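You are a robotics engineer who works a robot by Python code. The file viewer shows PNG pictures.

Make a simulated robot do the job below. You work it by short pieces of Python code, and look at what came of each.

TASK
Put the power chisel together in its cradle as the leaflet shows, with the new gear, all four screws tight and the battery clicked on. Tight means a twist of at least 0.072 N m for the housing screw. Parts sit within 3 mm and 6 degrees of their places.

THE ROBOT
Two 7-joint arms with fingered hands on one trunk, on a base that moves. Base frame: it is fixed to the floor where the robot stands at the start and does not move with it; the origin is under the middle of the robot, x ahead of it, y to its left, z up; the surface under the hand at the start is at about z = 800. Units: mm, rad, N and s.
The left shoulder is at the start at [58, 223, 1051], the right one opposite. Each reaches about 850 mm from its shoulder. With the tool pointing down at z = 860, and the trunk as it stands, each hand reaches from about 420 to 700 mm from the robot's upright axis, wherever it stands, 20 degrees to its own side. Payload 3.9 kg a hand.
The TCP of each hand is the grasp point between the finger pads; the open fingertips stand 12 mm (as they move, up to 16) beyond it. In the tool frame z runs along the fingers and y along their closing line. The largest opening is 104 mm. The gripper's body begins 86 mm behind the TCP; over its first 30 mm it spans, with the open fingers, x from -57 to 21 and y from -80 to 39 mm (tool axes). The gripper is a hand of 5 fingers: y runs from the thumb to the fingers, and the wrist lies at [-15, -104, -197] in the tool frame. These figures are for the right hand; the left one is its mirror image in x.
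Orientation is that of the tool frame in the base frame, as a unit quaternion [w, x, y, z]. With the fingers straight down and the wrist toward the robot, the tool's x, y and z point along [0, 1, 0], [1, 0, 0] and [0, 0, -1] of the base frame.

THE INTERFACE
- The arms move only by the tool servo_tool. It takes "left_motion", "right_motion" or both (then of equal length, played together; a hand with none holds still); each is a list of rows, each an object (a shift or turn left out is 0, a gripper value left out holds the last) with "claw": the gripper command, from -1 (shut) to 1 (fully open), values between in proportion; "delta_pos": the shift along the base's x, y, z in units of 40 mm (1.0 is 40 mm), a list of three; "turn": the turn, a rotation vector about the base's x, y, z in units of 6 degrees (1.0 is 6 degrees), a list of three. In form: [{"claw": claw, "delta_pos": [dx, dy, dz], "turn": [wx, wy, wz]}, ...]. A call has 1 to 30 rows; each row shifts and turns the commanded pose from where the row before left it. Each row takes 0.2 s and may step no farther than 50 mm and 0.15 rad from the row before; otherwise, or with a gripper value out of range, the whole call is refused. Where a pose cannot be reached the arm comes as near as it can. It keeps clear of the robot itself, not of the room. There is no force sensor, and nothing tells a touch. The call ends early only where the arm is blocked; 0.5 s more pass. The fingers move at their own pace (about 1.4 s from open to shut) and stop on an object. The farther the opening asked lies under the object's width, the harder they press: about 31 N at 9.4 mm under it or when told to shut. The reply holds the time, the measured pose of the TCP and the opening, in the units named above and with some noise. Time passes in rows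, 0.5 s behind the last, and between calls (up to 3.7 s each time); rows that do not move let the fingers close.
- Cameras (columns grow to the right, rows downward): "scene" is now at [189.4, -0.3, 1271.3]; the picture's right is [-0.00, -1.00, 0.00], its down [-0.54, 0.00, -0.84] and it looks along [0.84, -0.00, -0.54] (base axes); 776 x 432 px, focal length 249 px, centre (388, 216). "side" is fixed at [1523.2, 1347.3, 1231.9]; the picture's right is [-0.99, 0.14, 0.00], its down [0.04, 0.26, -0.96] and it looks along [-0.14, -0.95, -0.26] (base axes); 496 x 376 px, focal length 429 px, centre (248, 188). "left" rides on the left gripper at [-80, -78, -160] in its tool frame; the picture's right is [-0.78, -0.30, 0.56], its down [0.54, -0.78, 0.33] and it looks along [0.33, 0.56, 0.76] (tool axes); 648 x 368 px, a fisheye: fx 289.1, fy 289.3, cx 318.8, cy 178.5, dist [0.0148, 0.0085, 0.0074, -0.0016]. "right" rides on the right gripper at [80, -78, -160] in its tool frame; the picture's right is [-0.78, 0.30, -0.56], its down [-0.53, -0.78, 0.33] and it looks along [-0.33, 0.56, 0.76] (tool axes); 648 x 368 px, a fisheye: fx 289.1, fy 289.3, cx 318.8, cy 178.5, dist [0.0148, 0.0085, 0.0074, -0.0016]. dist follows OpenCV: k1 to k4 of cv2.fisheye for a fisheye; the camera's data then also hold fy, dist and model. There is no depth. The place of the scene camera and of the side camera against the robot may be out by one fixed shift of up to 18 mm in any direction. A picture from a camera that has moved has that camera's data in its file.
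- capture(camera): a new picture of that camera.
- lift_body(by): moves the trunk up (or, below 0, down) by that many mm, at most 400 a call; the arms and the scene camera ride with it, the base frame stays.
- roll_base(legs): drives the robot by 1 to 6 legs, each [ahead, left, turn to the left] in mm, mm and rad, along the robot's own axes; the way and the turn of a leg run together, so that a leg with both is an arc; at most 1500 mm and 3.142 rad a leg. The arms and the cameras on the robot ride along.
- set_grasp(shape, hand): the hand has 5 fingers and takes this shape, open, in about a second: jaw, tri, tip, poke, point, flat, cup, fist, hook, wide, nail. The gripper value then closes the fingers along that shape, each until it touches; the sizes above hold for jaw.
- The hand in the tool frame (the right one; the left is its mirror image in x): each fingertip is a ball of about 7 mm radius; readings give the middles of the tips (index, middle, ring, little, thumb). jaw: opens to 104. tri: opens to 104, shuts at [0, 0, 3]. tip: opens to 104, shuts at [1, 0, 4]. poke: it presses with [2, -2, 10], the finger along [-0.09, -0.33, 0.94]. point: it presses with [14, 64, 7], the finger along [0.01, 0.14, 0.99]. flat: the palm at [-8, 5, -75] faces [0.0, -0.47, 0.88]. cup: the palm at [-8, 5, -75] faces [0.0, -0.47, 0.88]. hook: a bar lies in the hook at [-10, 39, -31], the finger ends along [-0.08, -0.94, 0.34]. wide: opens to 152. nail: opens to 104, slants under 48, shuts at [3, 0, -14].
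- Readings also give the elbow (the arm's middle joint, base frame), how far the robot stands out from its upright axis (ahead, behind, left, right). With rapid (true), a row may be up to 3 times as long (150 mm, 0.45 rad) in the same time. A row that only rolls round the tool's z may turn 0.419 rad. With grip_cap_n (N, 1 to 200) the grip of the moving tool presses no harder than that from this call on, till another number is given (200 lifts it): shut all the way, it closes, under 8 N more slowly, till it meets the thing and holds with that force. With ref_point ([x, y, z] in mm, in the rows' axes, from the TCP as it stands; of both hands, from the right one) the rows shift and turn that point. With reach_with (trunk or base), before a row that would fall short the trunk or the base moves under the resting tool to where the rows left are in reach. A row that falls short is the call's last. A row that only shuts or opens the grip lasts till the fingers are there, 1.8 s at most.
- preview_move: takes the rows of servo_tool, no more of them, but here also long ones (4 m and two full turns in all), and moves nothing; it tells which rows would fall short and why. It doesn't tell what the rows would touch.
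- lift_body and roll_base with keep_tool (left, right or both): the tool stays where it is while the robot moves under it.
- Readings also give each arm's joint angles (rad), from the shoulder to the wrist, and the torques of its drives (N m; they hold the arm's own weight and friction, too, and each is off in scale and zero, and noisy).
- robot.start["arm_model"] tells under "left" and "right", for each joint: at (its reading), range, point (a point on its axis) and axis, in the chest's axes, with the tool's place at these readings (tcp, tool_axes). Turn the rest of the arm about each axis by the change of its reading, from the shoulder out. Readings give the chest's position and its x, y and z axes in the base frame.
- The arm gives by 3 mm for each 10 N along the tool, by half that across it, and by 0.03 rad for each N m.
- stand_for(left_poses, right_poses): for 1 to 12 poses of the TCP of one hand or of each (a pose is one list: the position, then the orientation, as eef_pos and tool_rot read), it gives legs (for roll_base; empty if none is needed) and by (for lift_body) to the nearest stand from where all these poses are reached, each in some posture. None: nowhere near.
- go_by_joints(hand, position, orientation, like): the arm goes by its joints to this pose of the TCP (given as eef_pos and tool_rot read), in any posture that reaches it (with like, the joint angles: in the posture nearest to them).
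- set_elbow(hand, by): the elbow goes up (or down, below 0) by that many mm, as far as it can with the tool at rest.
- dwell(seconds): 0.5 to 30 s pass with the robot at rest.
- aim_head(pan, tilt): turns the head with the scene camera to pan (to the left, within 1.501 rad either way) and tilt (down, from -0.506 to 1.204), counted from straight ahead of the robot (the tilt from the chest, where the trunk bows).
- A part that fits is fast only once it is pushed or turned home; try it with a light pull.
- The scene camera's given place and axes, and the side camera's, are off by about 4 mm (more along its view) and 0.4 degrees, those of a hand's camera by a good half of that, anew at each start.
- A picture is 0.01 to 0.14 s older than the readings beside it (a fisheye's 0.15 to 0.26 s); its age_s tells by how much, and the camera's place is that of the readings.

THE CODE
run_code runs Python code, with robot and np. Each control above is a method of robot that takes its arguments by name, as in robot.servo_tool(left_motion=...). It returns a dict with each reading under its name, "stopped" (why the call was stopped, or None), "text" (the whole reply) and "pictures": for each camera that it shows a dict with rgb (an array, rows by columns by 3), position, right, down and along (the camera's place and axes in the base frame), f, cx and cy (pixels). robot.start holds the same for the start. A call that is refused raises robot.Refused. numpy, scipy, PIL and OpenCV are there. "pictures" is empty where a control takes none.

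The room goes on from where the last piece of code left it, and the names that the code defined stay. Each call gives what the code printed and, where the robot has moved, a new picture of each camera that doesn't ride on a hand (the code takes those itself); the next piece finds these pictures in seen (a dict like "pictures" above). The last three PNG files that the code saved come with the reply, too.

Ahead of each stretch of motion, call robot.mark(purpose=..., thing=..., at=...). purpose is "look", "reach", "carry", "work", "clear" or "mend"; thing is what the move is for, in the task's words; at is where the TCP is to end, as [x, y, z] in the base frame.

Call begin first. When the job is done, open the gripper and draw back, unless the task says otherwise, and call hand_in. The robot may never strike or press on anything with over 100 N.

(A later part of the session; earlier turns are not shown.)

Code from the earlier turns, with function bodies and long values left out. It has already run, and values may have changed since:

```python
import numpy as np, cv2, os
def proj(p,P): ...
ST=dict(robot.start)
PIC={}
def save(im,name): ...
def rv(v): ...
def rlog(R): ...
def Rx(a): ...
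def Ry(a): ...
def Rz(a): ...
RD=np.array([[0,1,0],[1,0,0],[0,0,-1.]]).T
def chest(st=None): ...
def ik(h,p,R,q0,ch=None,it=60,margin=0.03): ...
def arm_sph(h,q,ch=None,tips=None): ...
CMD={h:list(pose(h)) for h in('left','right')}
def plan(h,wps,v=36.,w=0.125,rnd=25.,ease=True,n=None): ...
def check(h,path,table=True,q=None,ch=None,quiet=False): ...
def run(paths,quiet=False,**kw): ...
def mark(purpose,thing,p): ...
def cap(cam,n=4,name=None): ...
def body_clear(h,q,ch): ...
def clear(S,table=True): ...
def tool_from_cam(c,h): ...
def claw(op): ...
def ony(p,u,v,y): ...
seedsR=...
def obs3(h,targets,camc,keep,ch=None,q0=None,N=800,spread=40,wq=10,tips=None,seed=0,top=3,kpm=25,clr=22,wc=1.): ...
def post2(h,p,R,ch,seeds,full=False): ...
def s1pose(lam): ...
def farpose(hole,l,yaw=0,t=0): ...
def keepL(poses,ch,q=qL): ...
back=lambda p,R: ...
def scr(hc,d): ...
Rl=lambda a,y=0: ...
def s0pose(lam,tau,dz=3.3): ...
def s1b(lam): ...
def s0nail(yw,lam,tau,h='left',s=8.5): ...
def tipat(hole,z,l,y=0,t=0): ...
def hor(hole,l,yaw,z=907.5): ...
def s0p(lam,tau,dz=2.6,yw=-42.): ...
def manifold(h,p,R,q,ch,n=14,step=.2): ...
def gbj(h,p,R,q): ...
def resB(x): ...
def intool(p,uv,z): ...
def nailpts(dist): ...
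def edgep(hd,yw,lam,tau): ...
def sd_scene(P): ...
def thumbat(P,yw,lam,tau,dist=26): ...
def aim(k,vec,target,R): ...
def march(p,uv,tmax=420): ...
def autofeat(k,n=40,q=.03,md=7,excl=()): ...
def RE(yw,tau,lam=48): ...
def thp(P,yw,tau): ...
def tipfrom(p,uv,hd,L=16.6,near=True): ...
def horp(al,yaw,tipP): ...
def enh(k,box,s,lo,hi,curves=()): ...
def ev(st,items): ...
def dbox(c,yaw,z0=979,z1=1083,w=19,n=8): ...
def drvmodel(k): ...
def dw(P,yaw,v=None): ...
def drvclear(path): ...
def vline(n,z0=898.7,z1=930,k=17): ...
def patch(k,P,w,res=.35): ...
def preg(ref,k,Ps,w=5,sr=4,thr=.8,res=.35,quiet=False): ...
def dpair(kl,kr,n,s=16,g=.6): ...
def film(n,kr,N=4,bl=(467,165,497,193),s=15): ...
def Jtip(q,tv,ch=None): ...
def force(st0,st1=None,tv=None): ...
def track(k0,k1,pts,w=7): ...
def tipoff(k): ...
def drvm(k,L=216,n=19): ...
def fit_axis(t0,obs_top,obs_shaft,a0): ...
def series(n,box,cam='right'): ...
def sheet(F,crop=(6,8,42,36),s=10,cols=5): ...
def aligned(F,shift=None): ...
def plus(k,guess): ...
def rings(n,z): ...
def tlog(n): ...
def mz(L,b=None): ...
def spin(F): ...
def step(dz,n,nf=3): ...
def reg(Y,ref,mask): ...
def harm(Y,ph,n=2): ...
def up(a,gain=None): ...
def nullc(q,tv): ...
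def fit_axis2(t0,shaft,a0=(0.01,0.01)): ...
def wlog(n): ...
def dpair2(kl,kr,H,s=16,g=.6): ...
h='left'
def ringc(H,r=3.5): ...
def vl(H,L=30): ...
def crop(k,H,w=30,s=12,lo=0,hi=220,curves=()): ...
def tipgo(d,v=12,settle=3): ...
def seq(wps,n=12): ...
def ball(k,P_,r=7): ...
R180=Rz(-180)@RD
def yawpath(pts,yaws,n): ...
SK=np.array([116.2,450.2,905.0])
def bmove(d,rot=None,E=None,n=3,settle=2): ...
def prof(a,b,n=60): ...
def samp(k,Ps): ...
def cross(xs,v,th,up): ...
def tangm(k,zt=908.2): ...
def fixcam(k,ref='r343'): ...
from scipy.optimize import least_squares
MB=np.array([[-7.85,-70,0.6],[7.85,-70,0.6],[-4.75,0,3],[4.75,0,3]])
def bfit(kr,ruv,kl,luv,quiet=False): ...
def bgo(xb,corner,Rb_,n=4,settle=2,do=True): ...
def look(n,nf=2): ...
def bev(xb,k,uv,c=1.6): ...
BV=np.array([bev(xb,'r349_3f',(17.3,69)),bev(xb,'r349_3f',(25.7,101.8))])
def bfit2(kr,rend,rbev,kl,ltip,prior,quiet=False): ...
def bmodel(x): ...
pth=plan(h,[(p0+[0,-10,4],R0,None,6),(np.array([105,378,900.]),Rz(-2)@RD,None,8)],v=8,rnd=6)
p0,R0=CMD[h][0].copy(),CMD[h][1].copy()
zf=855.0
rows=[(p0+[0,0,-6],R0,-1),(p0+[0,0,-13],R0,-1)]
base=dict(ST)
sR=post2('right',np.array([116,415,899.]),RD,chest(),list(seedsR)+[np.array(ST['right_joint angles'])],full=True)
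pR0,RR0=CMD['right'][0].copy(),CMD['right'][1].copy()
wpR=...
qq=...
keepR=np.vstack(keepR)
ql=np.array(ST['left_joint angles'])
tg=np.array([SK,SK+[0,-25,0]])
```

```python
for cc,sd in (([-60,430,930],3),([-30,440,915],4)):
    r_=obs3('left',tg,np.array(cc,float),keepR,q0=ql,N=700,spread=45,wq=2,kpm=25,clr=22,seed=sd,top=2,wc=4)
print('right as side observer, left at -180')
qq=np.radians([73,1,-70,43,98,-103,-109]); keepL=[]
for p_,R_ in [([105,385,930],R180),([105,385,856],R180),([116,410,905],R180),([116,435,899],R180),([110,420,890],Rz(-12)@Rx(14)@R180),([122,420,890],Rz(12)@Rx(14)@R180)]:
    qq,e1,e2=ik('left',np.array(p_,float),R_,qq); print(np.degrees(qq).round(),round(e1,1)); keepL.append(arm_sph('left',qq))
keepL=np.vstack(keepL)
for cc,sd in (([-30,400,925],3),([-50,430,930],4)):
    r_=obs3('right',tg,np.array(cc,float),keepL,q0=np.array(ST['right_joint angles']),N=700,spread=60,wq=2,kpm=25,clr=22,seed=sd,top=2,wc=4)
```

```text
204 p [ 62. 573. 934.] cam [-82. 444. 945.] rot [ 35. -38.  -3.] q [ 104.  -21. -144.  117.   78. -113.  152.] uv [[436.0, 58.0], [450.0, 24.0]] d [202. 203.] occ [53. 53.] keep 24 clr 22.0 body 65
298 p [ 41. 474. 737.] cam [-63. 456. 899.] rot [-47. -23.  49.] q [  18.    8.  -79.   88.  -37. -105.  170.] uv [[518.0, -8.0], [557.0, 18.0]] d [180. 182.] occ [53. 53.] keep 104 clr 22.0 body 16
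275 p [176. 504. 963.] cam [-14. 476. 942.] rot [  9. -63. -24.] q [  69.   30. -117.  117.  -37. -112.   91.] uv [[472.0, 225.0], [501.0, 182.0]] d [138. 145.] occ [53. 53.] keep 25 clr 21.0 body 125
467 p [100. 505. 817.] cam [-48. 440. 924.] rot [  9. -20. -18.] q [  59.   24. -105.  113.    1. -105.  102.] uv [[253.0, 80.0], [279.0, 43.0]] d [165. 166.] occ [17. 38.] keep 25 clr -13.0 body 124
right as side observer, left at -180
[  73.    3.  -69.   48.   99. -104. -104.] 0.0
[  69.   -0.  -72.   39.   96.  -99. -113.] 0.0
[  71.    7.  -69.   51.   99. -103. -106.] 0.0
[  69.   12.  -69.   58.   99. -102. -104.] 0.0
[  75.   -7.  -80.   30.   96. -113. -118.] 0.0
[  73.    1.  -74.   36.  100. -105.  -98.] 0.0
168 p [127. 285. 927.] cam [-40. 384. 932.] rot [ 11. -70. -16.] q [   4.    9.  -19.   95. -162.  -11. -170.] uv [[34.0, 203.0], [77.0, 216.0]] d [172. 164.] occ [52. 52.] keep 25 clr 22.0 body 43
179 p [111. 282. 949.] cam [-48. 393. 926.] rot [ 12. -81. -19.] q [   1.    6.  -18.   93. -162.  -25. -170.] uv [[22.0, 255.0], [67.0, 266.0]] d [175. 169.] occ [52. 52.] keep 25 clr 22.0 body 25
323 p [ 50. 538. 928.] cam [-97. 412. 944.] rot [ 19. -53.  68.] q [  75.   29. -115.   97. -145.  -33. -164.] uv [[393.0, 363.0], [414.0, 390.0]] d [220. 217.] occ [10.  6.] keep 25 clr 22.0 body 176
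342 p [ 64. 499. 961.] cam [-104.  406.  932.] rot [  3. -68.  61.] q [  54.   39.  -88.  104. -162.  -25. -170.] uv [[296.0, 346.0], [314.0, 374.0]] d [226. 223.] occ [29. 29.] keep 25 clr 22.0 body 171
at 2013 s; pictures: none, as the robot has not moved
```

```python
p0,R0=CMD[h][0].copy(),CMD[h][1].copy()
c=claw(22)
run({h:[(p0+[0,-1,4],R0,-1),(p0+[0,-4,8],R0,-0.8),(p0+[0,-7,9],R0,c),(p0+[0,-7,9],R0,c),(p0+[0,-7,9],R0,c)]},grip_cap_n=40)
base=dict(ST); print(ST['left_fingertips'])
cap('left',2,'l381')
save(enh('l381',(280,170,390,275),10,10,220),'a.png')
```

```text
left at [104.12 382.36 864.1 ] rot [ 0.15  0.06 -1.85] err [-0.88  0.16  0.1 ] [0.15, 0.06, 0.15] open 21.2 q [  61.    9.  -82.   92.   25. -103.  102.] elbow [  84.  694. 1052.] t 2016.3
[[-2.0, 18.2, -12.5], [8.9, -3.0, -47.4], [25.9, -7.8, -56.0], [36.8, -7.1, -63.3], [-1.5, -18.8, -15.0]]
at 2018 s; pictures: scene, side, a.png
```

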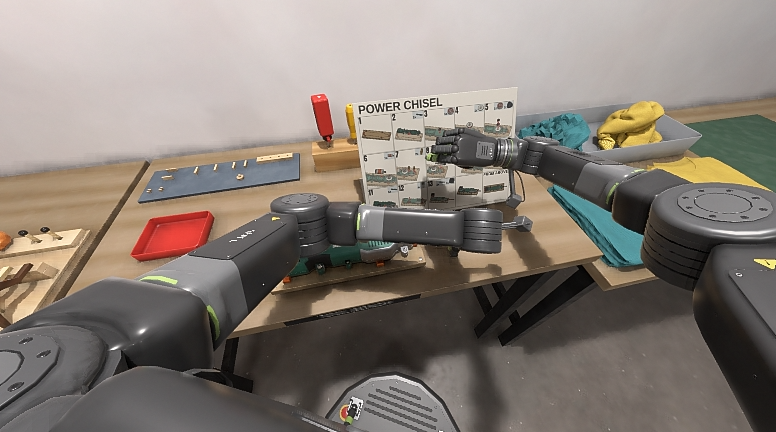

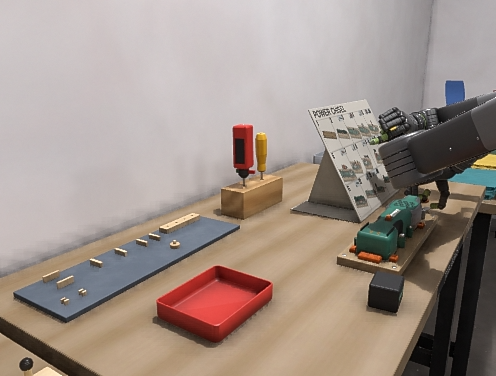

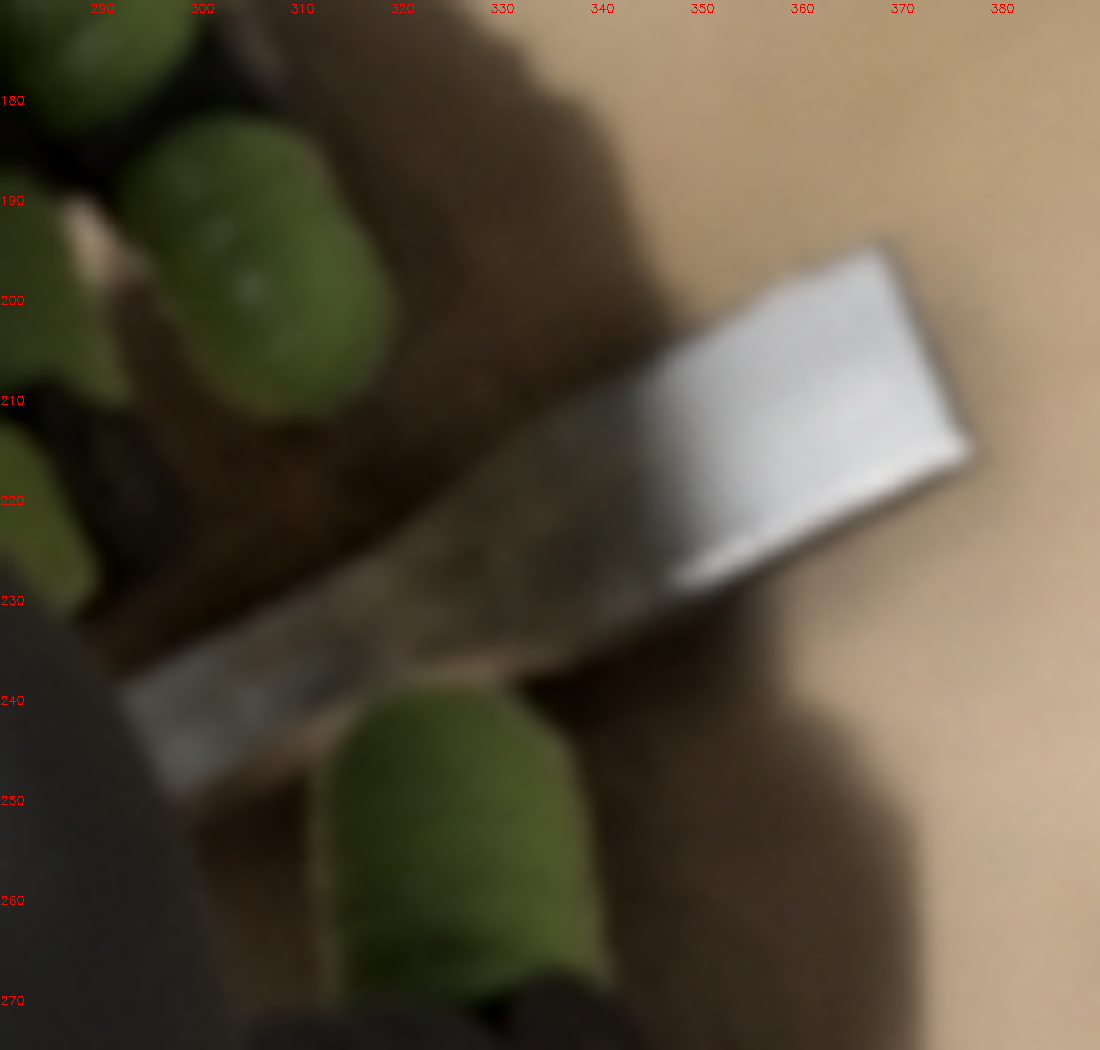

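```python
pic=PIC['l381']
for zc in (12,9):
    print(zc,[np.round(intool(pic,uv,z+zc),1).tolist() for uv,z in [((367.7,193.7),-6.5),((377.3,215),-6.5),((292,238.7),-10),((297,249.5),-10),((315,226.5),-10)]])
Q_=np.array([intool(pic,uv,z+10.5) for uv,z in [((367.7,193.7),-6.5),((377.3,215),-6.5),((292,238.7),-10),((297,249.5),-10)]])
tipx=Q_[:2,0].mean(); cy=Q_[:2,1].mean()*0.4+Q_[2:,1].mean()*0.6
p0,R0=CMD[h][0].copy(),CMD[h][1].copy()
sh=R0@np.array([tipx+37.3,cy+1.0,0]); print(sh)
run({h:[(p0+sh*0.8+[0,0,-4],R0,c),(p0+sh+[0,0,-8],R0,c),(p0+sh+[0,0,-11],R0,c)]})
print(force(base,tv=np.array([-2.5,0,-5.]))[0])
cap('left',2,'l382')
save(enh('l382',(280,170,390,275),10,10,220),'a.png')
```

```text
12 [[-37.1, 8.9, 5.5], [-36.9, -7.6, 5.5], [26.7, 8.0, 2.0], [25.2, -1.5, 2.0], [5.7, 6.9, 2.0]]
9 [[-37.9, 7.3, 2.5], [-37.7, -8.9, 2.5], [24.7, 6.4, -1.0], [23.2, -2.9, -1.0], [4.1, 5.3, -1.0]]
[ 2.48 -0.17  0.  ]
left at [107.64 381.9  853.8 ] rot [ 0.1  -0.05 -1.85] err [ 0.16 -0.13  0.8 ] [0.1, -0.05, 0.15] open 21.3 q [  61.    9.  -83.   91.   24. -102.  102.] elbow [  82.  694. 1054.] t 2020.5
[ 0.2 -0.1  0.9]
at 2022 s; pictures: scene, side, a.png
```

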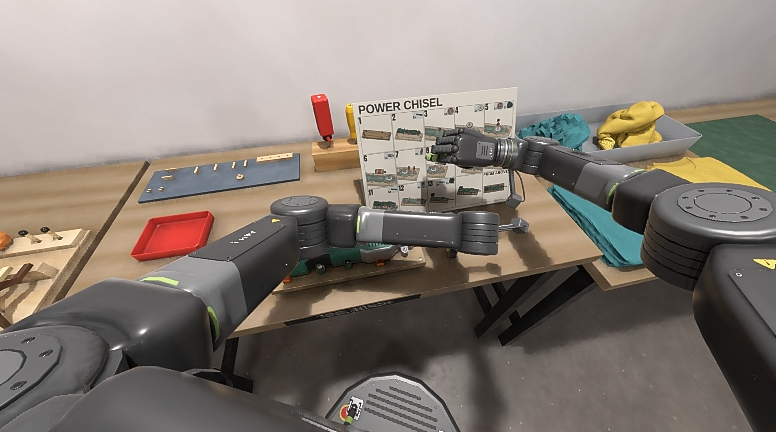

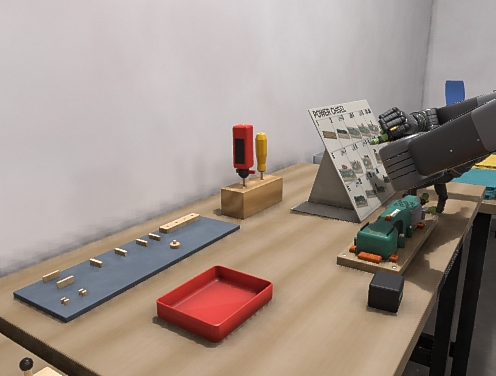

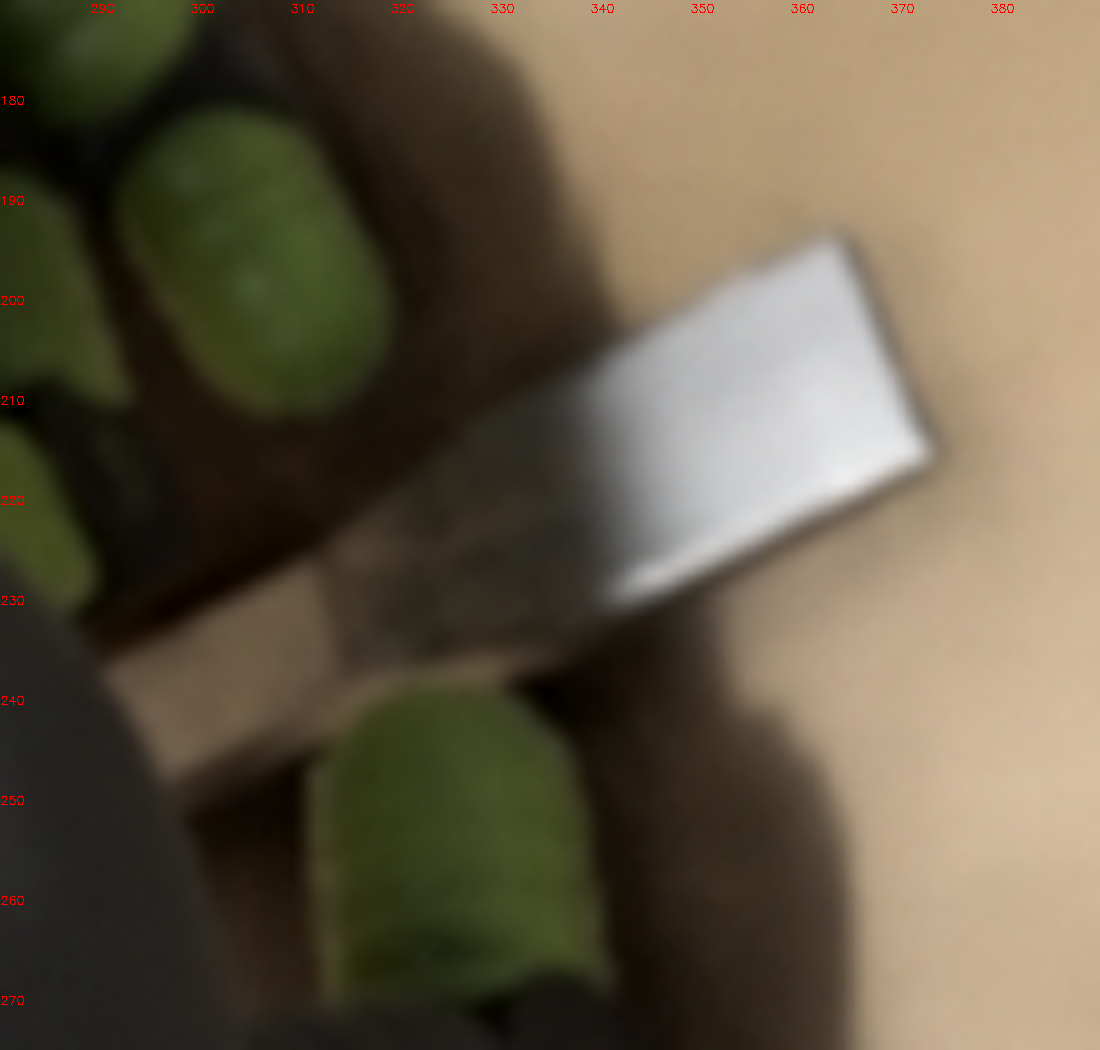

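```python
p0,R0=CMD[h][0].copy(),CMD[h][1].copy()
run({h:[(p0+[-0.3,-0.6,-2.0],R0,c)]},quiet=True)
fz=force(base,tv=np.array([-2.5,0,-5.]))[0]; print(fz)
if fz[2]<2.2:
    run({h:[(p0+[-0.3,-0.6,-3.6],R0,c)]},quiet=True); print(force(base,tv=np.array([-2.5,0,-5.]))[0])
p1=CMD[h][0].copy()
run({h:[(p1,R0,-1)]},grip_cap_n=5)
mark('carry','chisel blade to the socket in the ram',[112,412,905])
run({h:[(p1+[0,0,z],R0,-1) for z in (6,13,20)]})
print(ST['left_fingertips'])
cap('left',1,'l383'); cap('side',2,'d58'); cap('left',1,'l384')
save(np.hstack([enh(k,(280,170,390,275),7,10,220) for k in ('l383','l384')]),'a.png')
```

```text
[0.2 1.1 3.7]
left at [106.81 382.37 853.9 ] rot [ 0.1  -0.05 -1.74] err [-0.37  0.94  2.9 ] [0.1, -0.05, 0.26] open 13.0 q [  60.    9.  -83.   91.   23. -102.  102.] elbow [  80.  696. 1051.] t 2025.4
left at [106.38 380.9  871.1 ] rot [ 0.1  -0.05 -1.74] err [-0.8  -0.53  0.1 ] [0.1, -0.05, 0.26] open 6.2 q [  62.    9.  -82.   92.   25. -103.  102.] elbow [  84.  695. 1062.] t 2026.9
[[-2.1, 8.4, -13.2], [8.9, -4.4, -54.3], [25.5, -6.2, -60.9], [36.7, -6.6, -67.2], [-2.3, -12.4, -14.4]]
at 2029 s; pictures: scene, side, a.png
```

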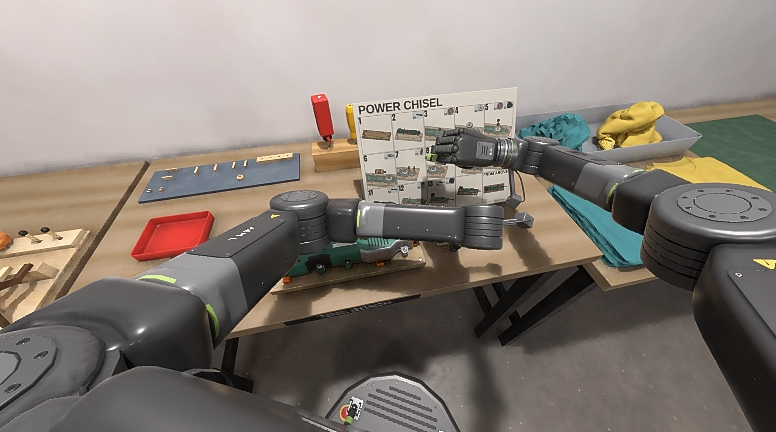

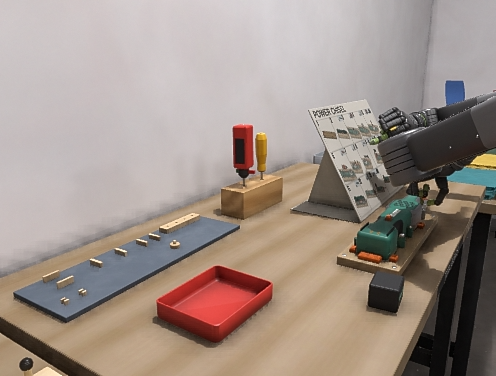

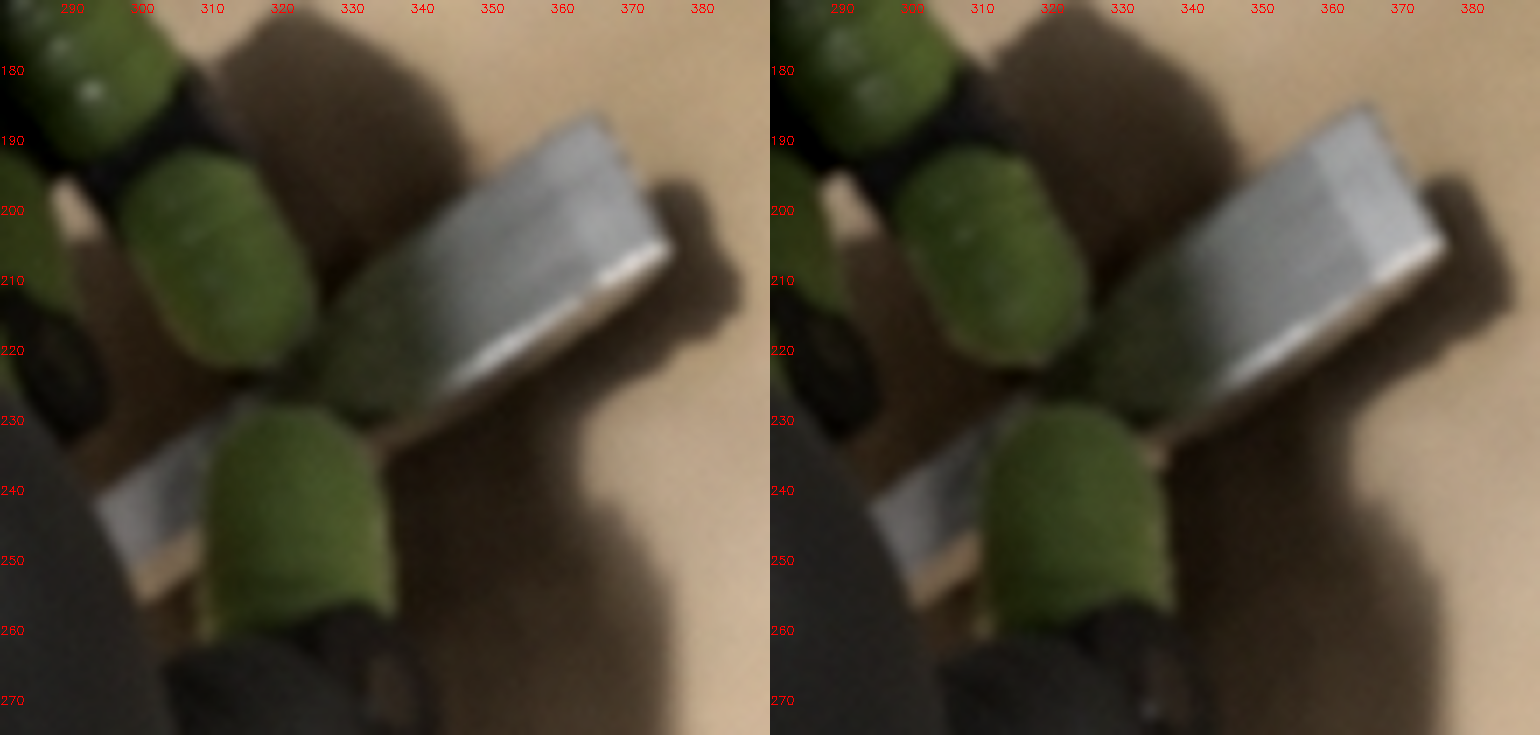

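```python
Rrel=rv(np.radians([-4.5,2.5,4.0]))            # blade against the hand, about
Rb_=Rz(-11)@Rx(-10)@Ry(-1.2)
Rh_=Rb_@Rrel.T@RD
TC=np.array([-4.5,0,3.])                        # leading corner: top, -X
end_t=np.array([30.3,-4.2,-4.3])                # end centre in the tool frame
Ppre=np.array([113,438,907.2])-Rb_@TC-Rh_@end_t-np.array([1.2,0,0])
print(Ppre,np.degrees(rlog(Rh_@RD.T)).round(1))
p0=CMD[h][0].copy()
pth=plan(h,[(p0+[2,6,22],rv(rlog(Rh_@R0.T)*0.5)@R0,None,9),(Ppre,Rh_,None,8)],v=9,rnd=10)
check(h,pth)
camR=PIC['r343']['position']; pR0,RR0=CMD['right'][0].copy(),CMD['right'][1].copy()
Rr_=Rx(-4.0); Po2=camR+[0,0,21]+Rr_@(pR0-camR); Ro2=Rr_@RR0
pr=plan('right',[(Po2,Ro2,None,None)],v=4); qr2=check('right',pr); print(Po2)
qq=np.array(ST['left_joint angles']); B_=arm_sph('right',qr2)
for p_,R_ in [(Ppre,Rh_),(Ppre+[0,14,0],Rh_),(np.array([118,435,899.]),Rz(-4)@Rx(4)@RD),(np.array([118,400,899.]),RD)]:
    qq,e1,e2=ik(h,p_,R_,qq); A_=arm_sph(h,qq)
    print(np.degrees(qq).round(),(np.linalg.norm(A_[:,None,:3]-B_[None,:,:3],axis=2)-A_[:,None,3]-B_[None,:,3]).min().round(),clear(A_)['works'])
```

```text
[112.73 405.96 903.18] [ -5.8  -3.5 -14.6]
left 7 rows; ik err 0.0 q [ 64.  20. -83. 108.  23. -95.  97.] {'cradle': (40.0, 16, 6), 'works': (33.0, 12, 5), 'table': (19.0, 0, 0)}
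right 5 rows; ik err 0.1 q [  88.   10. -116.   42. -159.  -70. -157.] {'leaf': (25.0, 16, 0)}
[ 242.    407.12 1046.99]
[ 64.  20. -83. 108.  23. -95.  97.] 75.0 (33.0, 12)
[ 63.  23. -83. 110.  23. -96.  97.] 81.0 (27.0, 8)
[  65.   17.  -81.  102.   30. -108.   98.] 74.0 (24.0, 17)
[  64.   12.  -80.   96.   28. -107.  102.] 52.0 (41.0, 12)
at 2029 s; pictures: none, as the robot has not moved
```

```python
run({h:pth+[pth[-1]]*3,'right':pr})
cap('right',5,'r358'); cap('left',2,'l385')
MOUTH=np.array([[111.35,450.2,908.4],[121.25,450.2,908.4],[111.35,450.2,901.6],[121.25,450.2,901.6]])
save(np.hstack([enh('r358',(0,25,115,105),7,0,200),enh('r358',(62,42,102,82),14,0,70,[MOUTH])]),'b.png')
save(enh('l385',(280,170,390,275),9,10,220),'a.png')
```

```text
left at [112.25 404.54 902.3 ] rot [ -5.87  -3.3  -14.24] err [-0.48 -1.42 -0.88] [-0.03, 0.22, 0.35] open 5.4 q [ 64.  20. -83. 108.  23. -96.  97.] elbow [ 107.  752. 1073.] t 2034.2
right at [ 240.83  406.02 1046.8 ] rot [ -9.5  -69.52  86.62] err [-1.17 -1.1  -0.19] [0.12, -0.01, 0.17] open 0.3 q [  89.   11. -116.   43. -159.  -70. -157.] elbow [-135.  219. 1193.] t 2034.2
at 2038 s; pictures: scene, side, b.png, a.png
```

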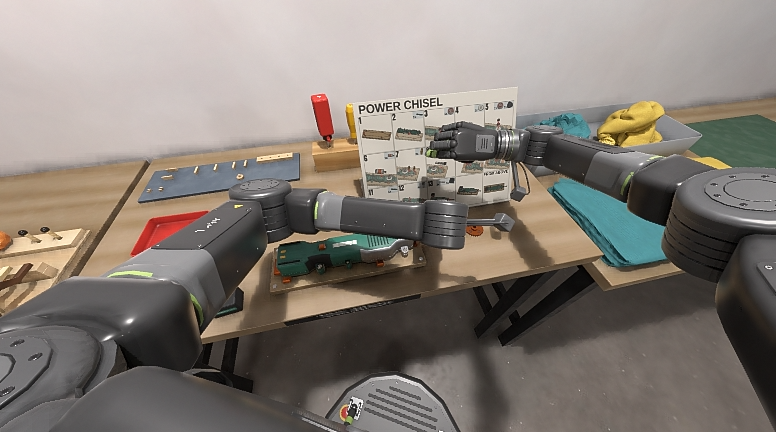

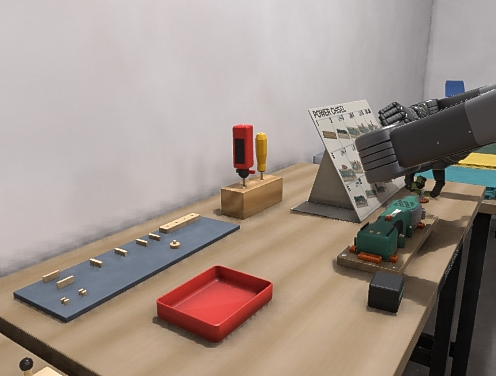

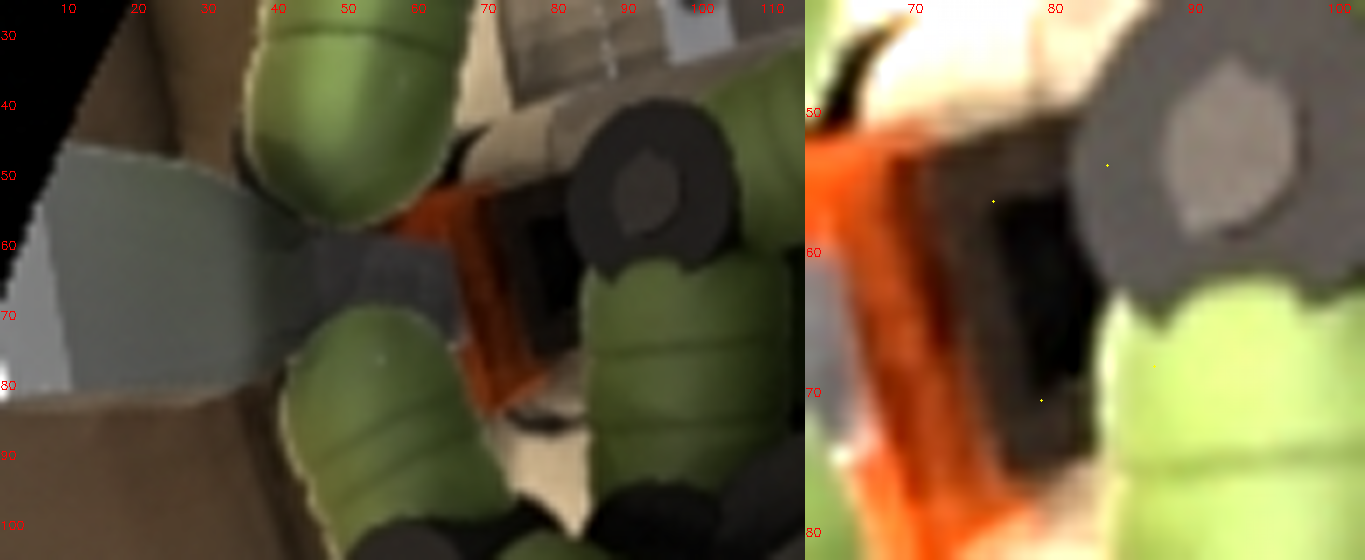

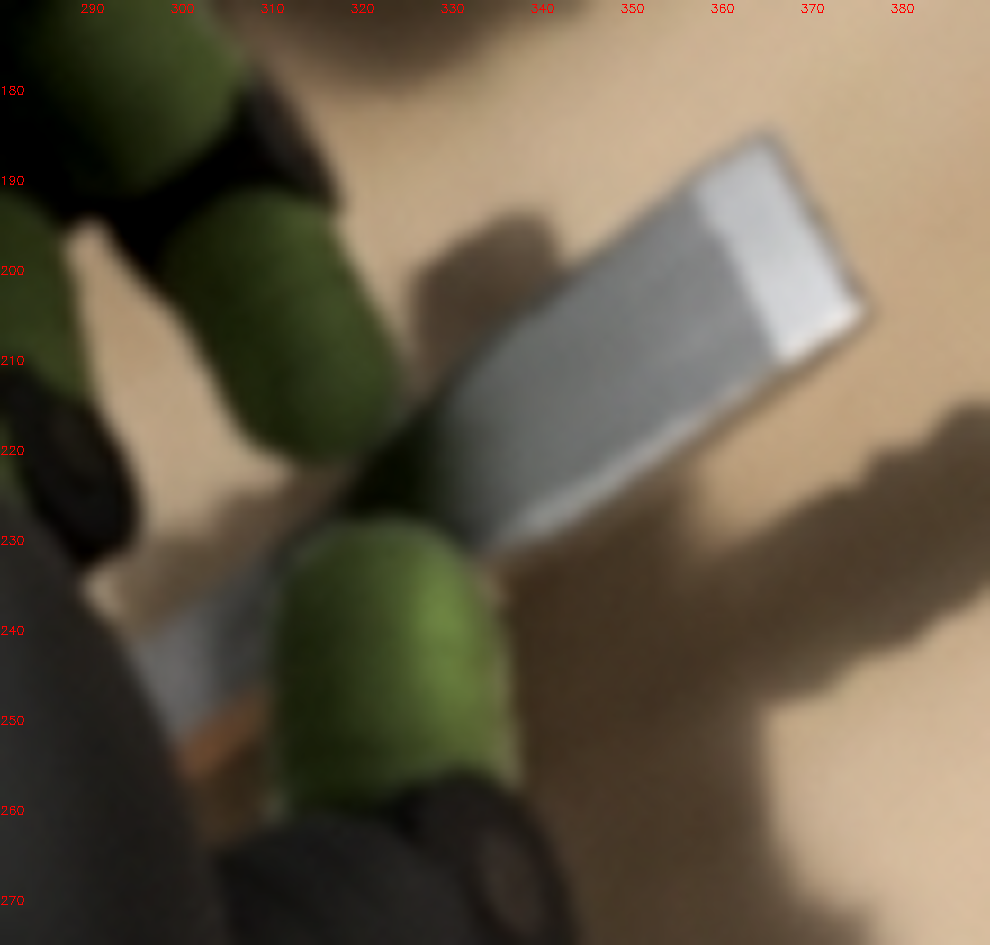

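```python
cap('scene',6,'s51')
save(np.vstack([enh('r358',(0,40,90,90),14,20,130),cv2.resize(enh('s51',(405,220,455,248),25,0,200),(1260,705))]),'b.png')
def bfit3(kr,robs,kl,ltip,prior,sl=0.7):
    # robs: list of (model point, uv)
    def res(x):
        R_=rv(np.radians(x[3:6])); r=[]
        for m_,uv in robs: r+=list((proj(PIC[kr],(x[:3]+R_@np.array(m_))[None])[0]-uv)/0.35)
        r+=list(((proj(PIC[kl],x[:3]+MB[:2]@R_.T-x[6:9])-np.array(ltip))/0.4).ravel())
        r+=list((x[6:9]-[.4,.35,.35])/sl)+list((x[3:6]-prior[0])/prior[1])
        return r
    o=least_squares(res,np.r_[116,445,905,prior[0],0,0,0]); x=o.x
    print('end',x[:3].round(2),'pitch,roll,yaw',x[3:6].round(1),'loff',x[6:].round(1),'rms',np.sqrt(np.mean(o.fun**2)).round(2),'corner',(x[:3]+rv(np.radians(x[3:6]))@TC).round(2))
    return x
xb=bfit3('r358',[(MB[2],(64,59.3)),(MB[3],(66.3,74)),(BV[1],(10.7,80.8))],'l385',[(376.5,204.5),(365.3,184)],(np.degrees(rlog(Rb_)),5.))
print(tool_from_cam(PIC['l385'],'left')[0])
```

```text
end [115.49 431.55 900.83] pitch,roll,yaw [-12.9  -0.3  -9.9] loff [1.4 1.  0.9] rms 0.64 corner [111.1  432.98 903.64]
[113.49 403.46 902.57]
at 2043 s; pictures: b.png
```

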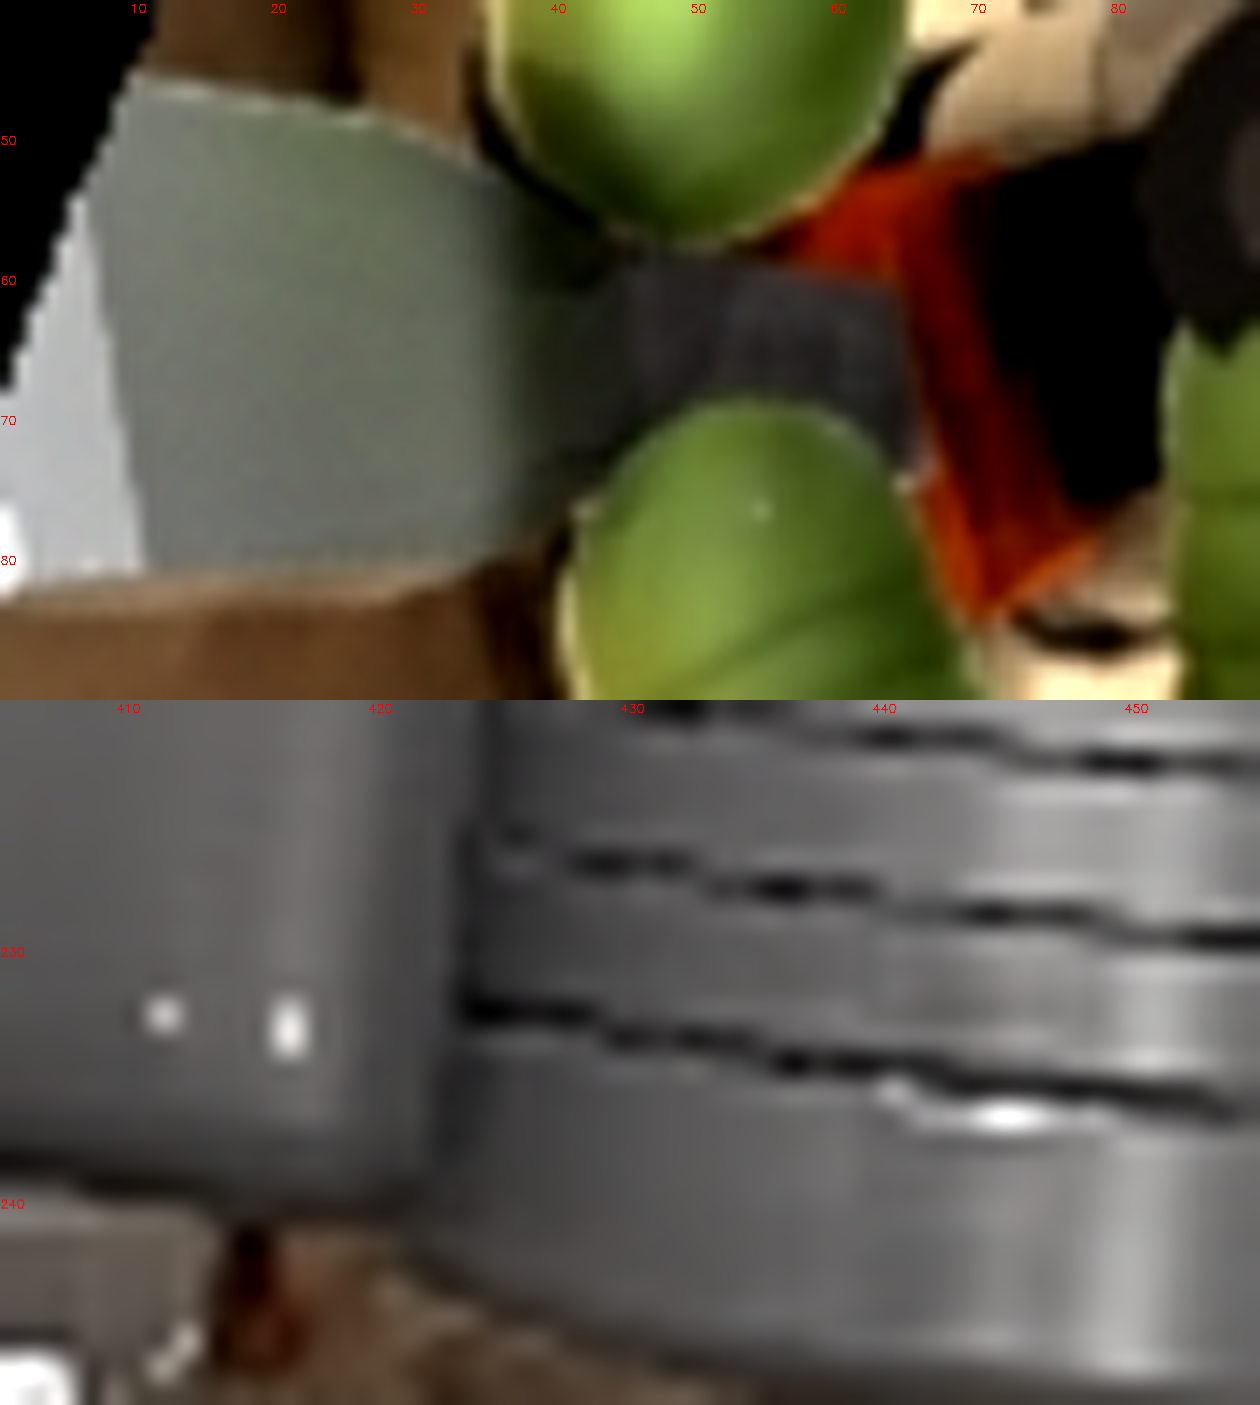

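```python
def fixcam(k,ref='r358',box=(6,44,72,110)):
    a=cv2.GaussianBlur(PIC[ref]['rgb'].astype(np.float32).mean(2),(0,0),0.8); b=cv2.GaussianBlur(PIC[k]['rgb'].astype(np.float32).mean(2),(0,0),0.8)
    a=np.log(a+10); b=np.log(b+10); a-=cv2.GaussianBlur(a,(0,0),4); b-=cv2.GaussianBlur(b,(0,0),4)
    y0,y1,x0,x1=6,34,84,125
    M_=np.array([[1,0,x0],[0,1,y0]],np.float32)
    try: cc,M_=cv2.findTransformECC(a[y0:y1,x0:x1].copy(),b,M_,cv2.MOTION_TRANSLATION,(3,100,1e-5),None,1)
    except Exception as e: cc=0
    du,dv=M_[0,2]-x0,M_[1,2]-y0
    print(k,'shift %.2f %.2f cc %.2f'%(du,dv,cc))
    if cc<0.5 or max(abs(du),abs(dv))>1.2: du=dv=0
    rgb=PIC[k]['rgb']; d=dict(PIC[ref]); d['rgb']=cv2.warpAffine(rgb.astype(np.float32),np.array([[1,0,du],[0,1,dv]],np.float32),(rgb.shape[1],rgb.shape[0]),flags=cv2.INTER_CUBIC|cv2.WARP_INVERSE_MAP)
    PIC[k+'f']=d; return k+'f'
def look(n,nf=2):
    cap('right',nf,'r%d'%n); cap('left',1,'l%d'%(n+27))
    k=fixcam('r%d'%n)
    a=enh(k,(0,20,105,100),8,0,200); b=enh(k,(64,44,100,80),18,0,80,[MOUTH])[:640]
    save(np.hstack([a,b]),'b.png')
    save(enh('l%d'%(n+27),(280,170,390,265),9,20,220),'a.png')
    print(tool_from_cam(PIC['l%d'%(n+27)],'left')[0],CMD[h][0])
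print(proj(PIC['r358'],MOUTH).round(1))
bmove([1.8,12,3.8],n=4,settle=3)
look(359,3)
```

```text
[[83.6 53.8]
 [86.9 68.2]
 [75.5 56.4]
 [78.9 70.6]]
left at [114.02 418.4  906.7 ] rot [ -5.87  -3.3  -14.24] err [-0.51  0.44 -0.28] [-0.03, 0.22, 0.35] open 5.4 q [ 64.  23. -83. 111.  24. -96.  97.] elbow [ 113.  761. 1074.] t 2046.4
r359 shift 0.08 -0.40 cc 0.52
[114.57 417.43 907.46] [114.53 417.96 906.98]
at 2049 s; pictures: scene, side, b.png, a.png
```

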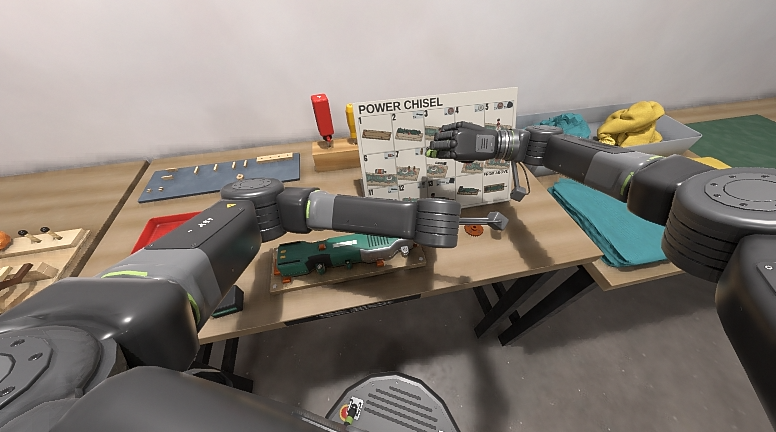

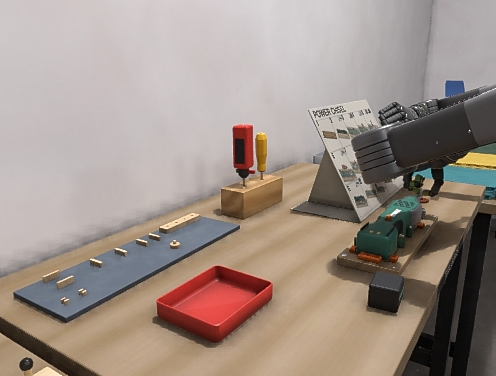

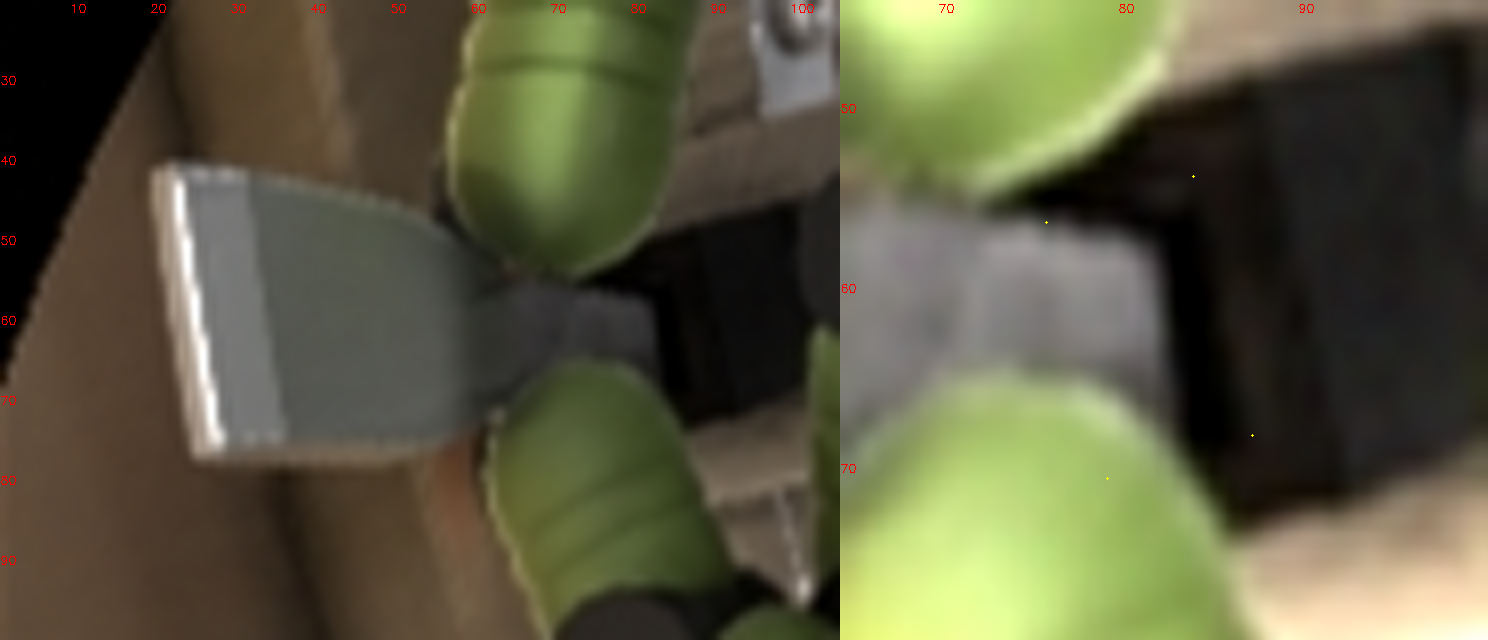

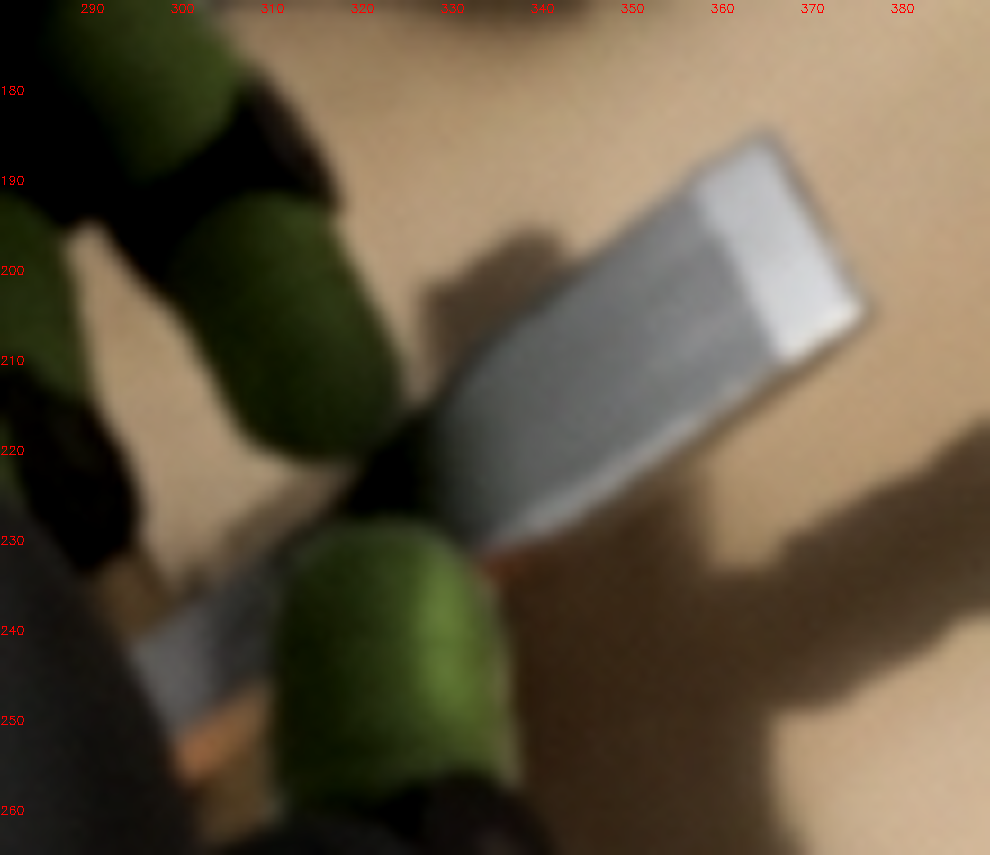

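```python
PIC['r359f']['rgb']=PIC['r359']['rgb']
xb=bfit3('r359f',[(MB[2],(81.9,56.9)),(MB[0],(22.3,41.6)),(MB[1],(28,75.3)),(BV[0],(31,41.9)),(BV[1],(36,74.6))],'l386',[(376.5,204.5),(365.3,184)],(np.array([-12.9,0,-9.9]),3.))
for y in (445,446,447): print(np.round(ony(PIC['r359f'],81.9,56.9,y),2))
print(np.round(ony(PIC['r359f'],83.1,54.1,450.2),2))
save(enh('r359f',(70,45,95,72),30,0,60,[MOUTH]),'b.png')
```

```text
end [117.65 445.98 905.4 ] pitch,roll,yaw [-11.8  -0.7 -10.3] loff [1.1 1.2 0.6] rms 0.88 corner [113.24 447.39 908.19]
[112.98 445.   909.72]
[112.98 446.   909.11]
[112.98 447.   908.5 ]
[111.44 450.2  907.95]
at 2049 s; pictures: b.png
```

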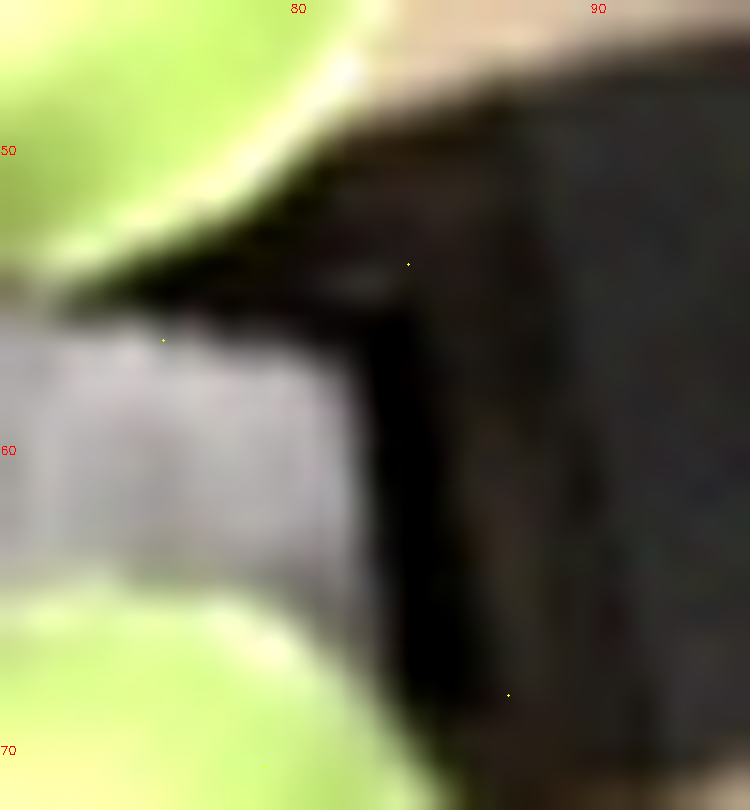

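```python
def fixcam(k,ref='r358'):
    d=dict(PIC[ref]); d['rgb']=PIC[k]['rgb']; PIC[k+'f']=d; return k+'f'
def tipshift(k,ref):
    a=PIC[ref]['rgb'].astype(np.float32); b=PIC[k]['rgb'].astype(np.float32)
    f=lambda im: cv2.GaussianBlur((im[...,2]-im[...,0])/(im.sum(2)+10),(0,0),0.8)
    y0,y1,x0,x1=179,214,352,382
    M_=np.array([[1,0,x0],[0,1,y0]],np.float32)
    cc,M_=cv2.findTransformECC(f(a)[y0:y1,x0:x1].copy(),f(b),M_,cv2.MOTION_TRANSLATION,(3,100,1e-5),None,1)
    print('tip shift',k,np.round([M_[0,2]-x0,M_[1,2]-y0],2),round(cc,2))
tipshift('l386','l385')
bmove([0.1,1.5,-1.4],n=1,settle=0)
bmove([0,2.0,0],n=2,settle=2)
look(360,3); tipshift('l387','l386')
```

```text
tip shift l386 [ 0.1  -0.02] 1.0
left at [112.37 419.47 905.7 ] rot [ -5.87  -3.3  -14.24] err [-2.26  0.01  0.12] [-0.03, 0.22, 0.35] open 5.4 q [ 64.  23. -83. 111.  24. -96.  97.] elbow [ 114.  765. 1074.] t 2051.6
left at [113.82 421.59 905.  ] rot [ -5.87  -3.3  -14.24] err [-0.8   0.13 -0.58] [-0.03, 0.22, 0.35] open 5.4 q [ 64.  23. -83. 111.  24. -96.  97.] elbow [ 112.  766. 1076.] t 2052.8
[114.11 421.06 905.5 ] [114.63 421.46 905.58]
tip shift l387 [ 0.04 -0.06] 1.0
at 2055 s; pictures: scene, side, b.png, a.png
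```

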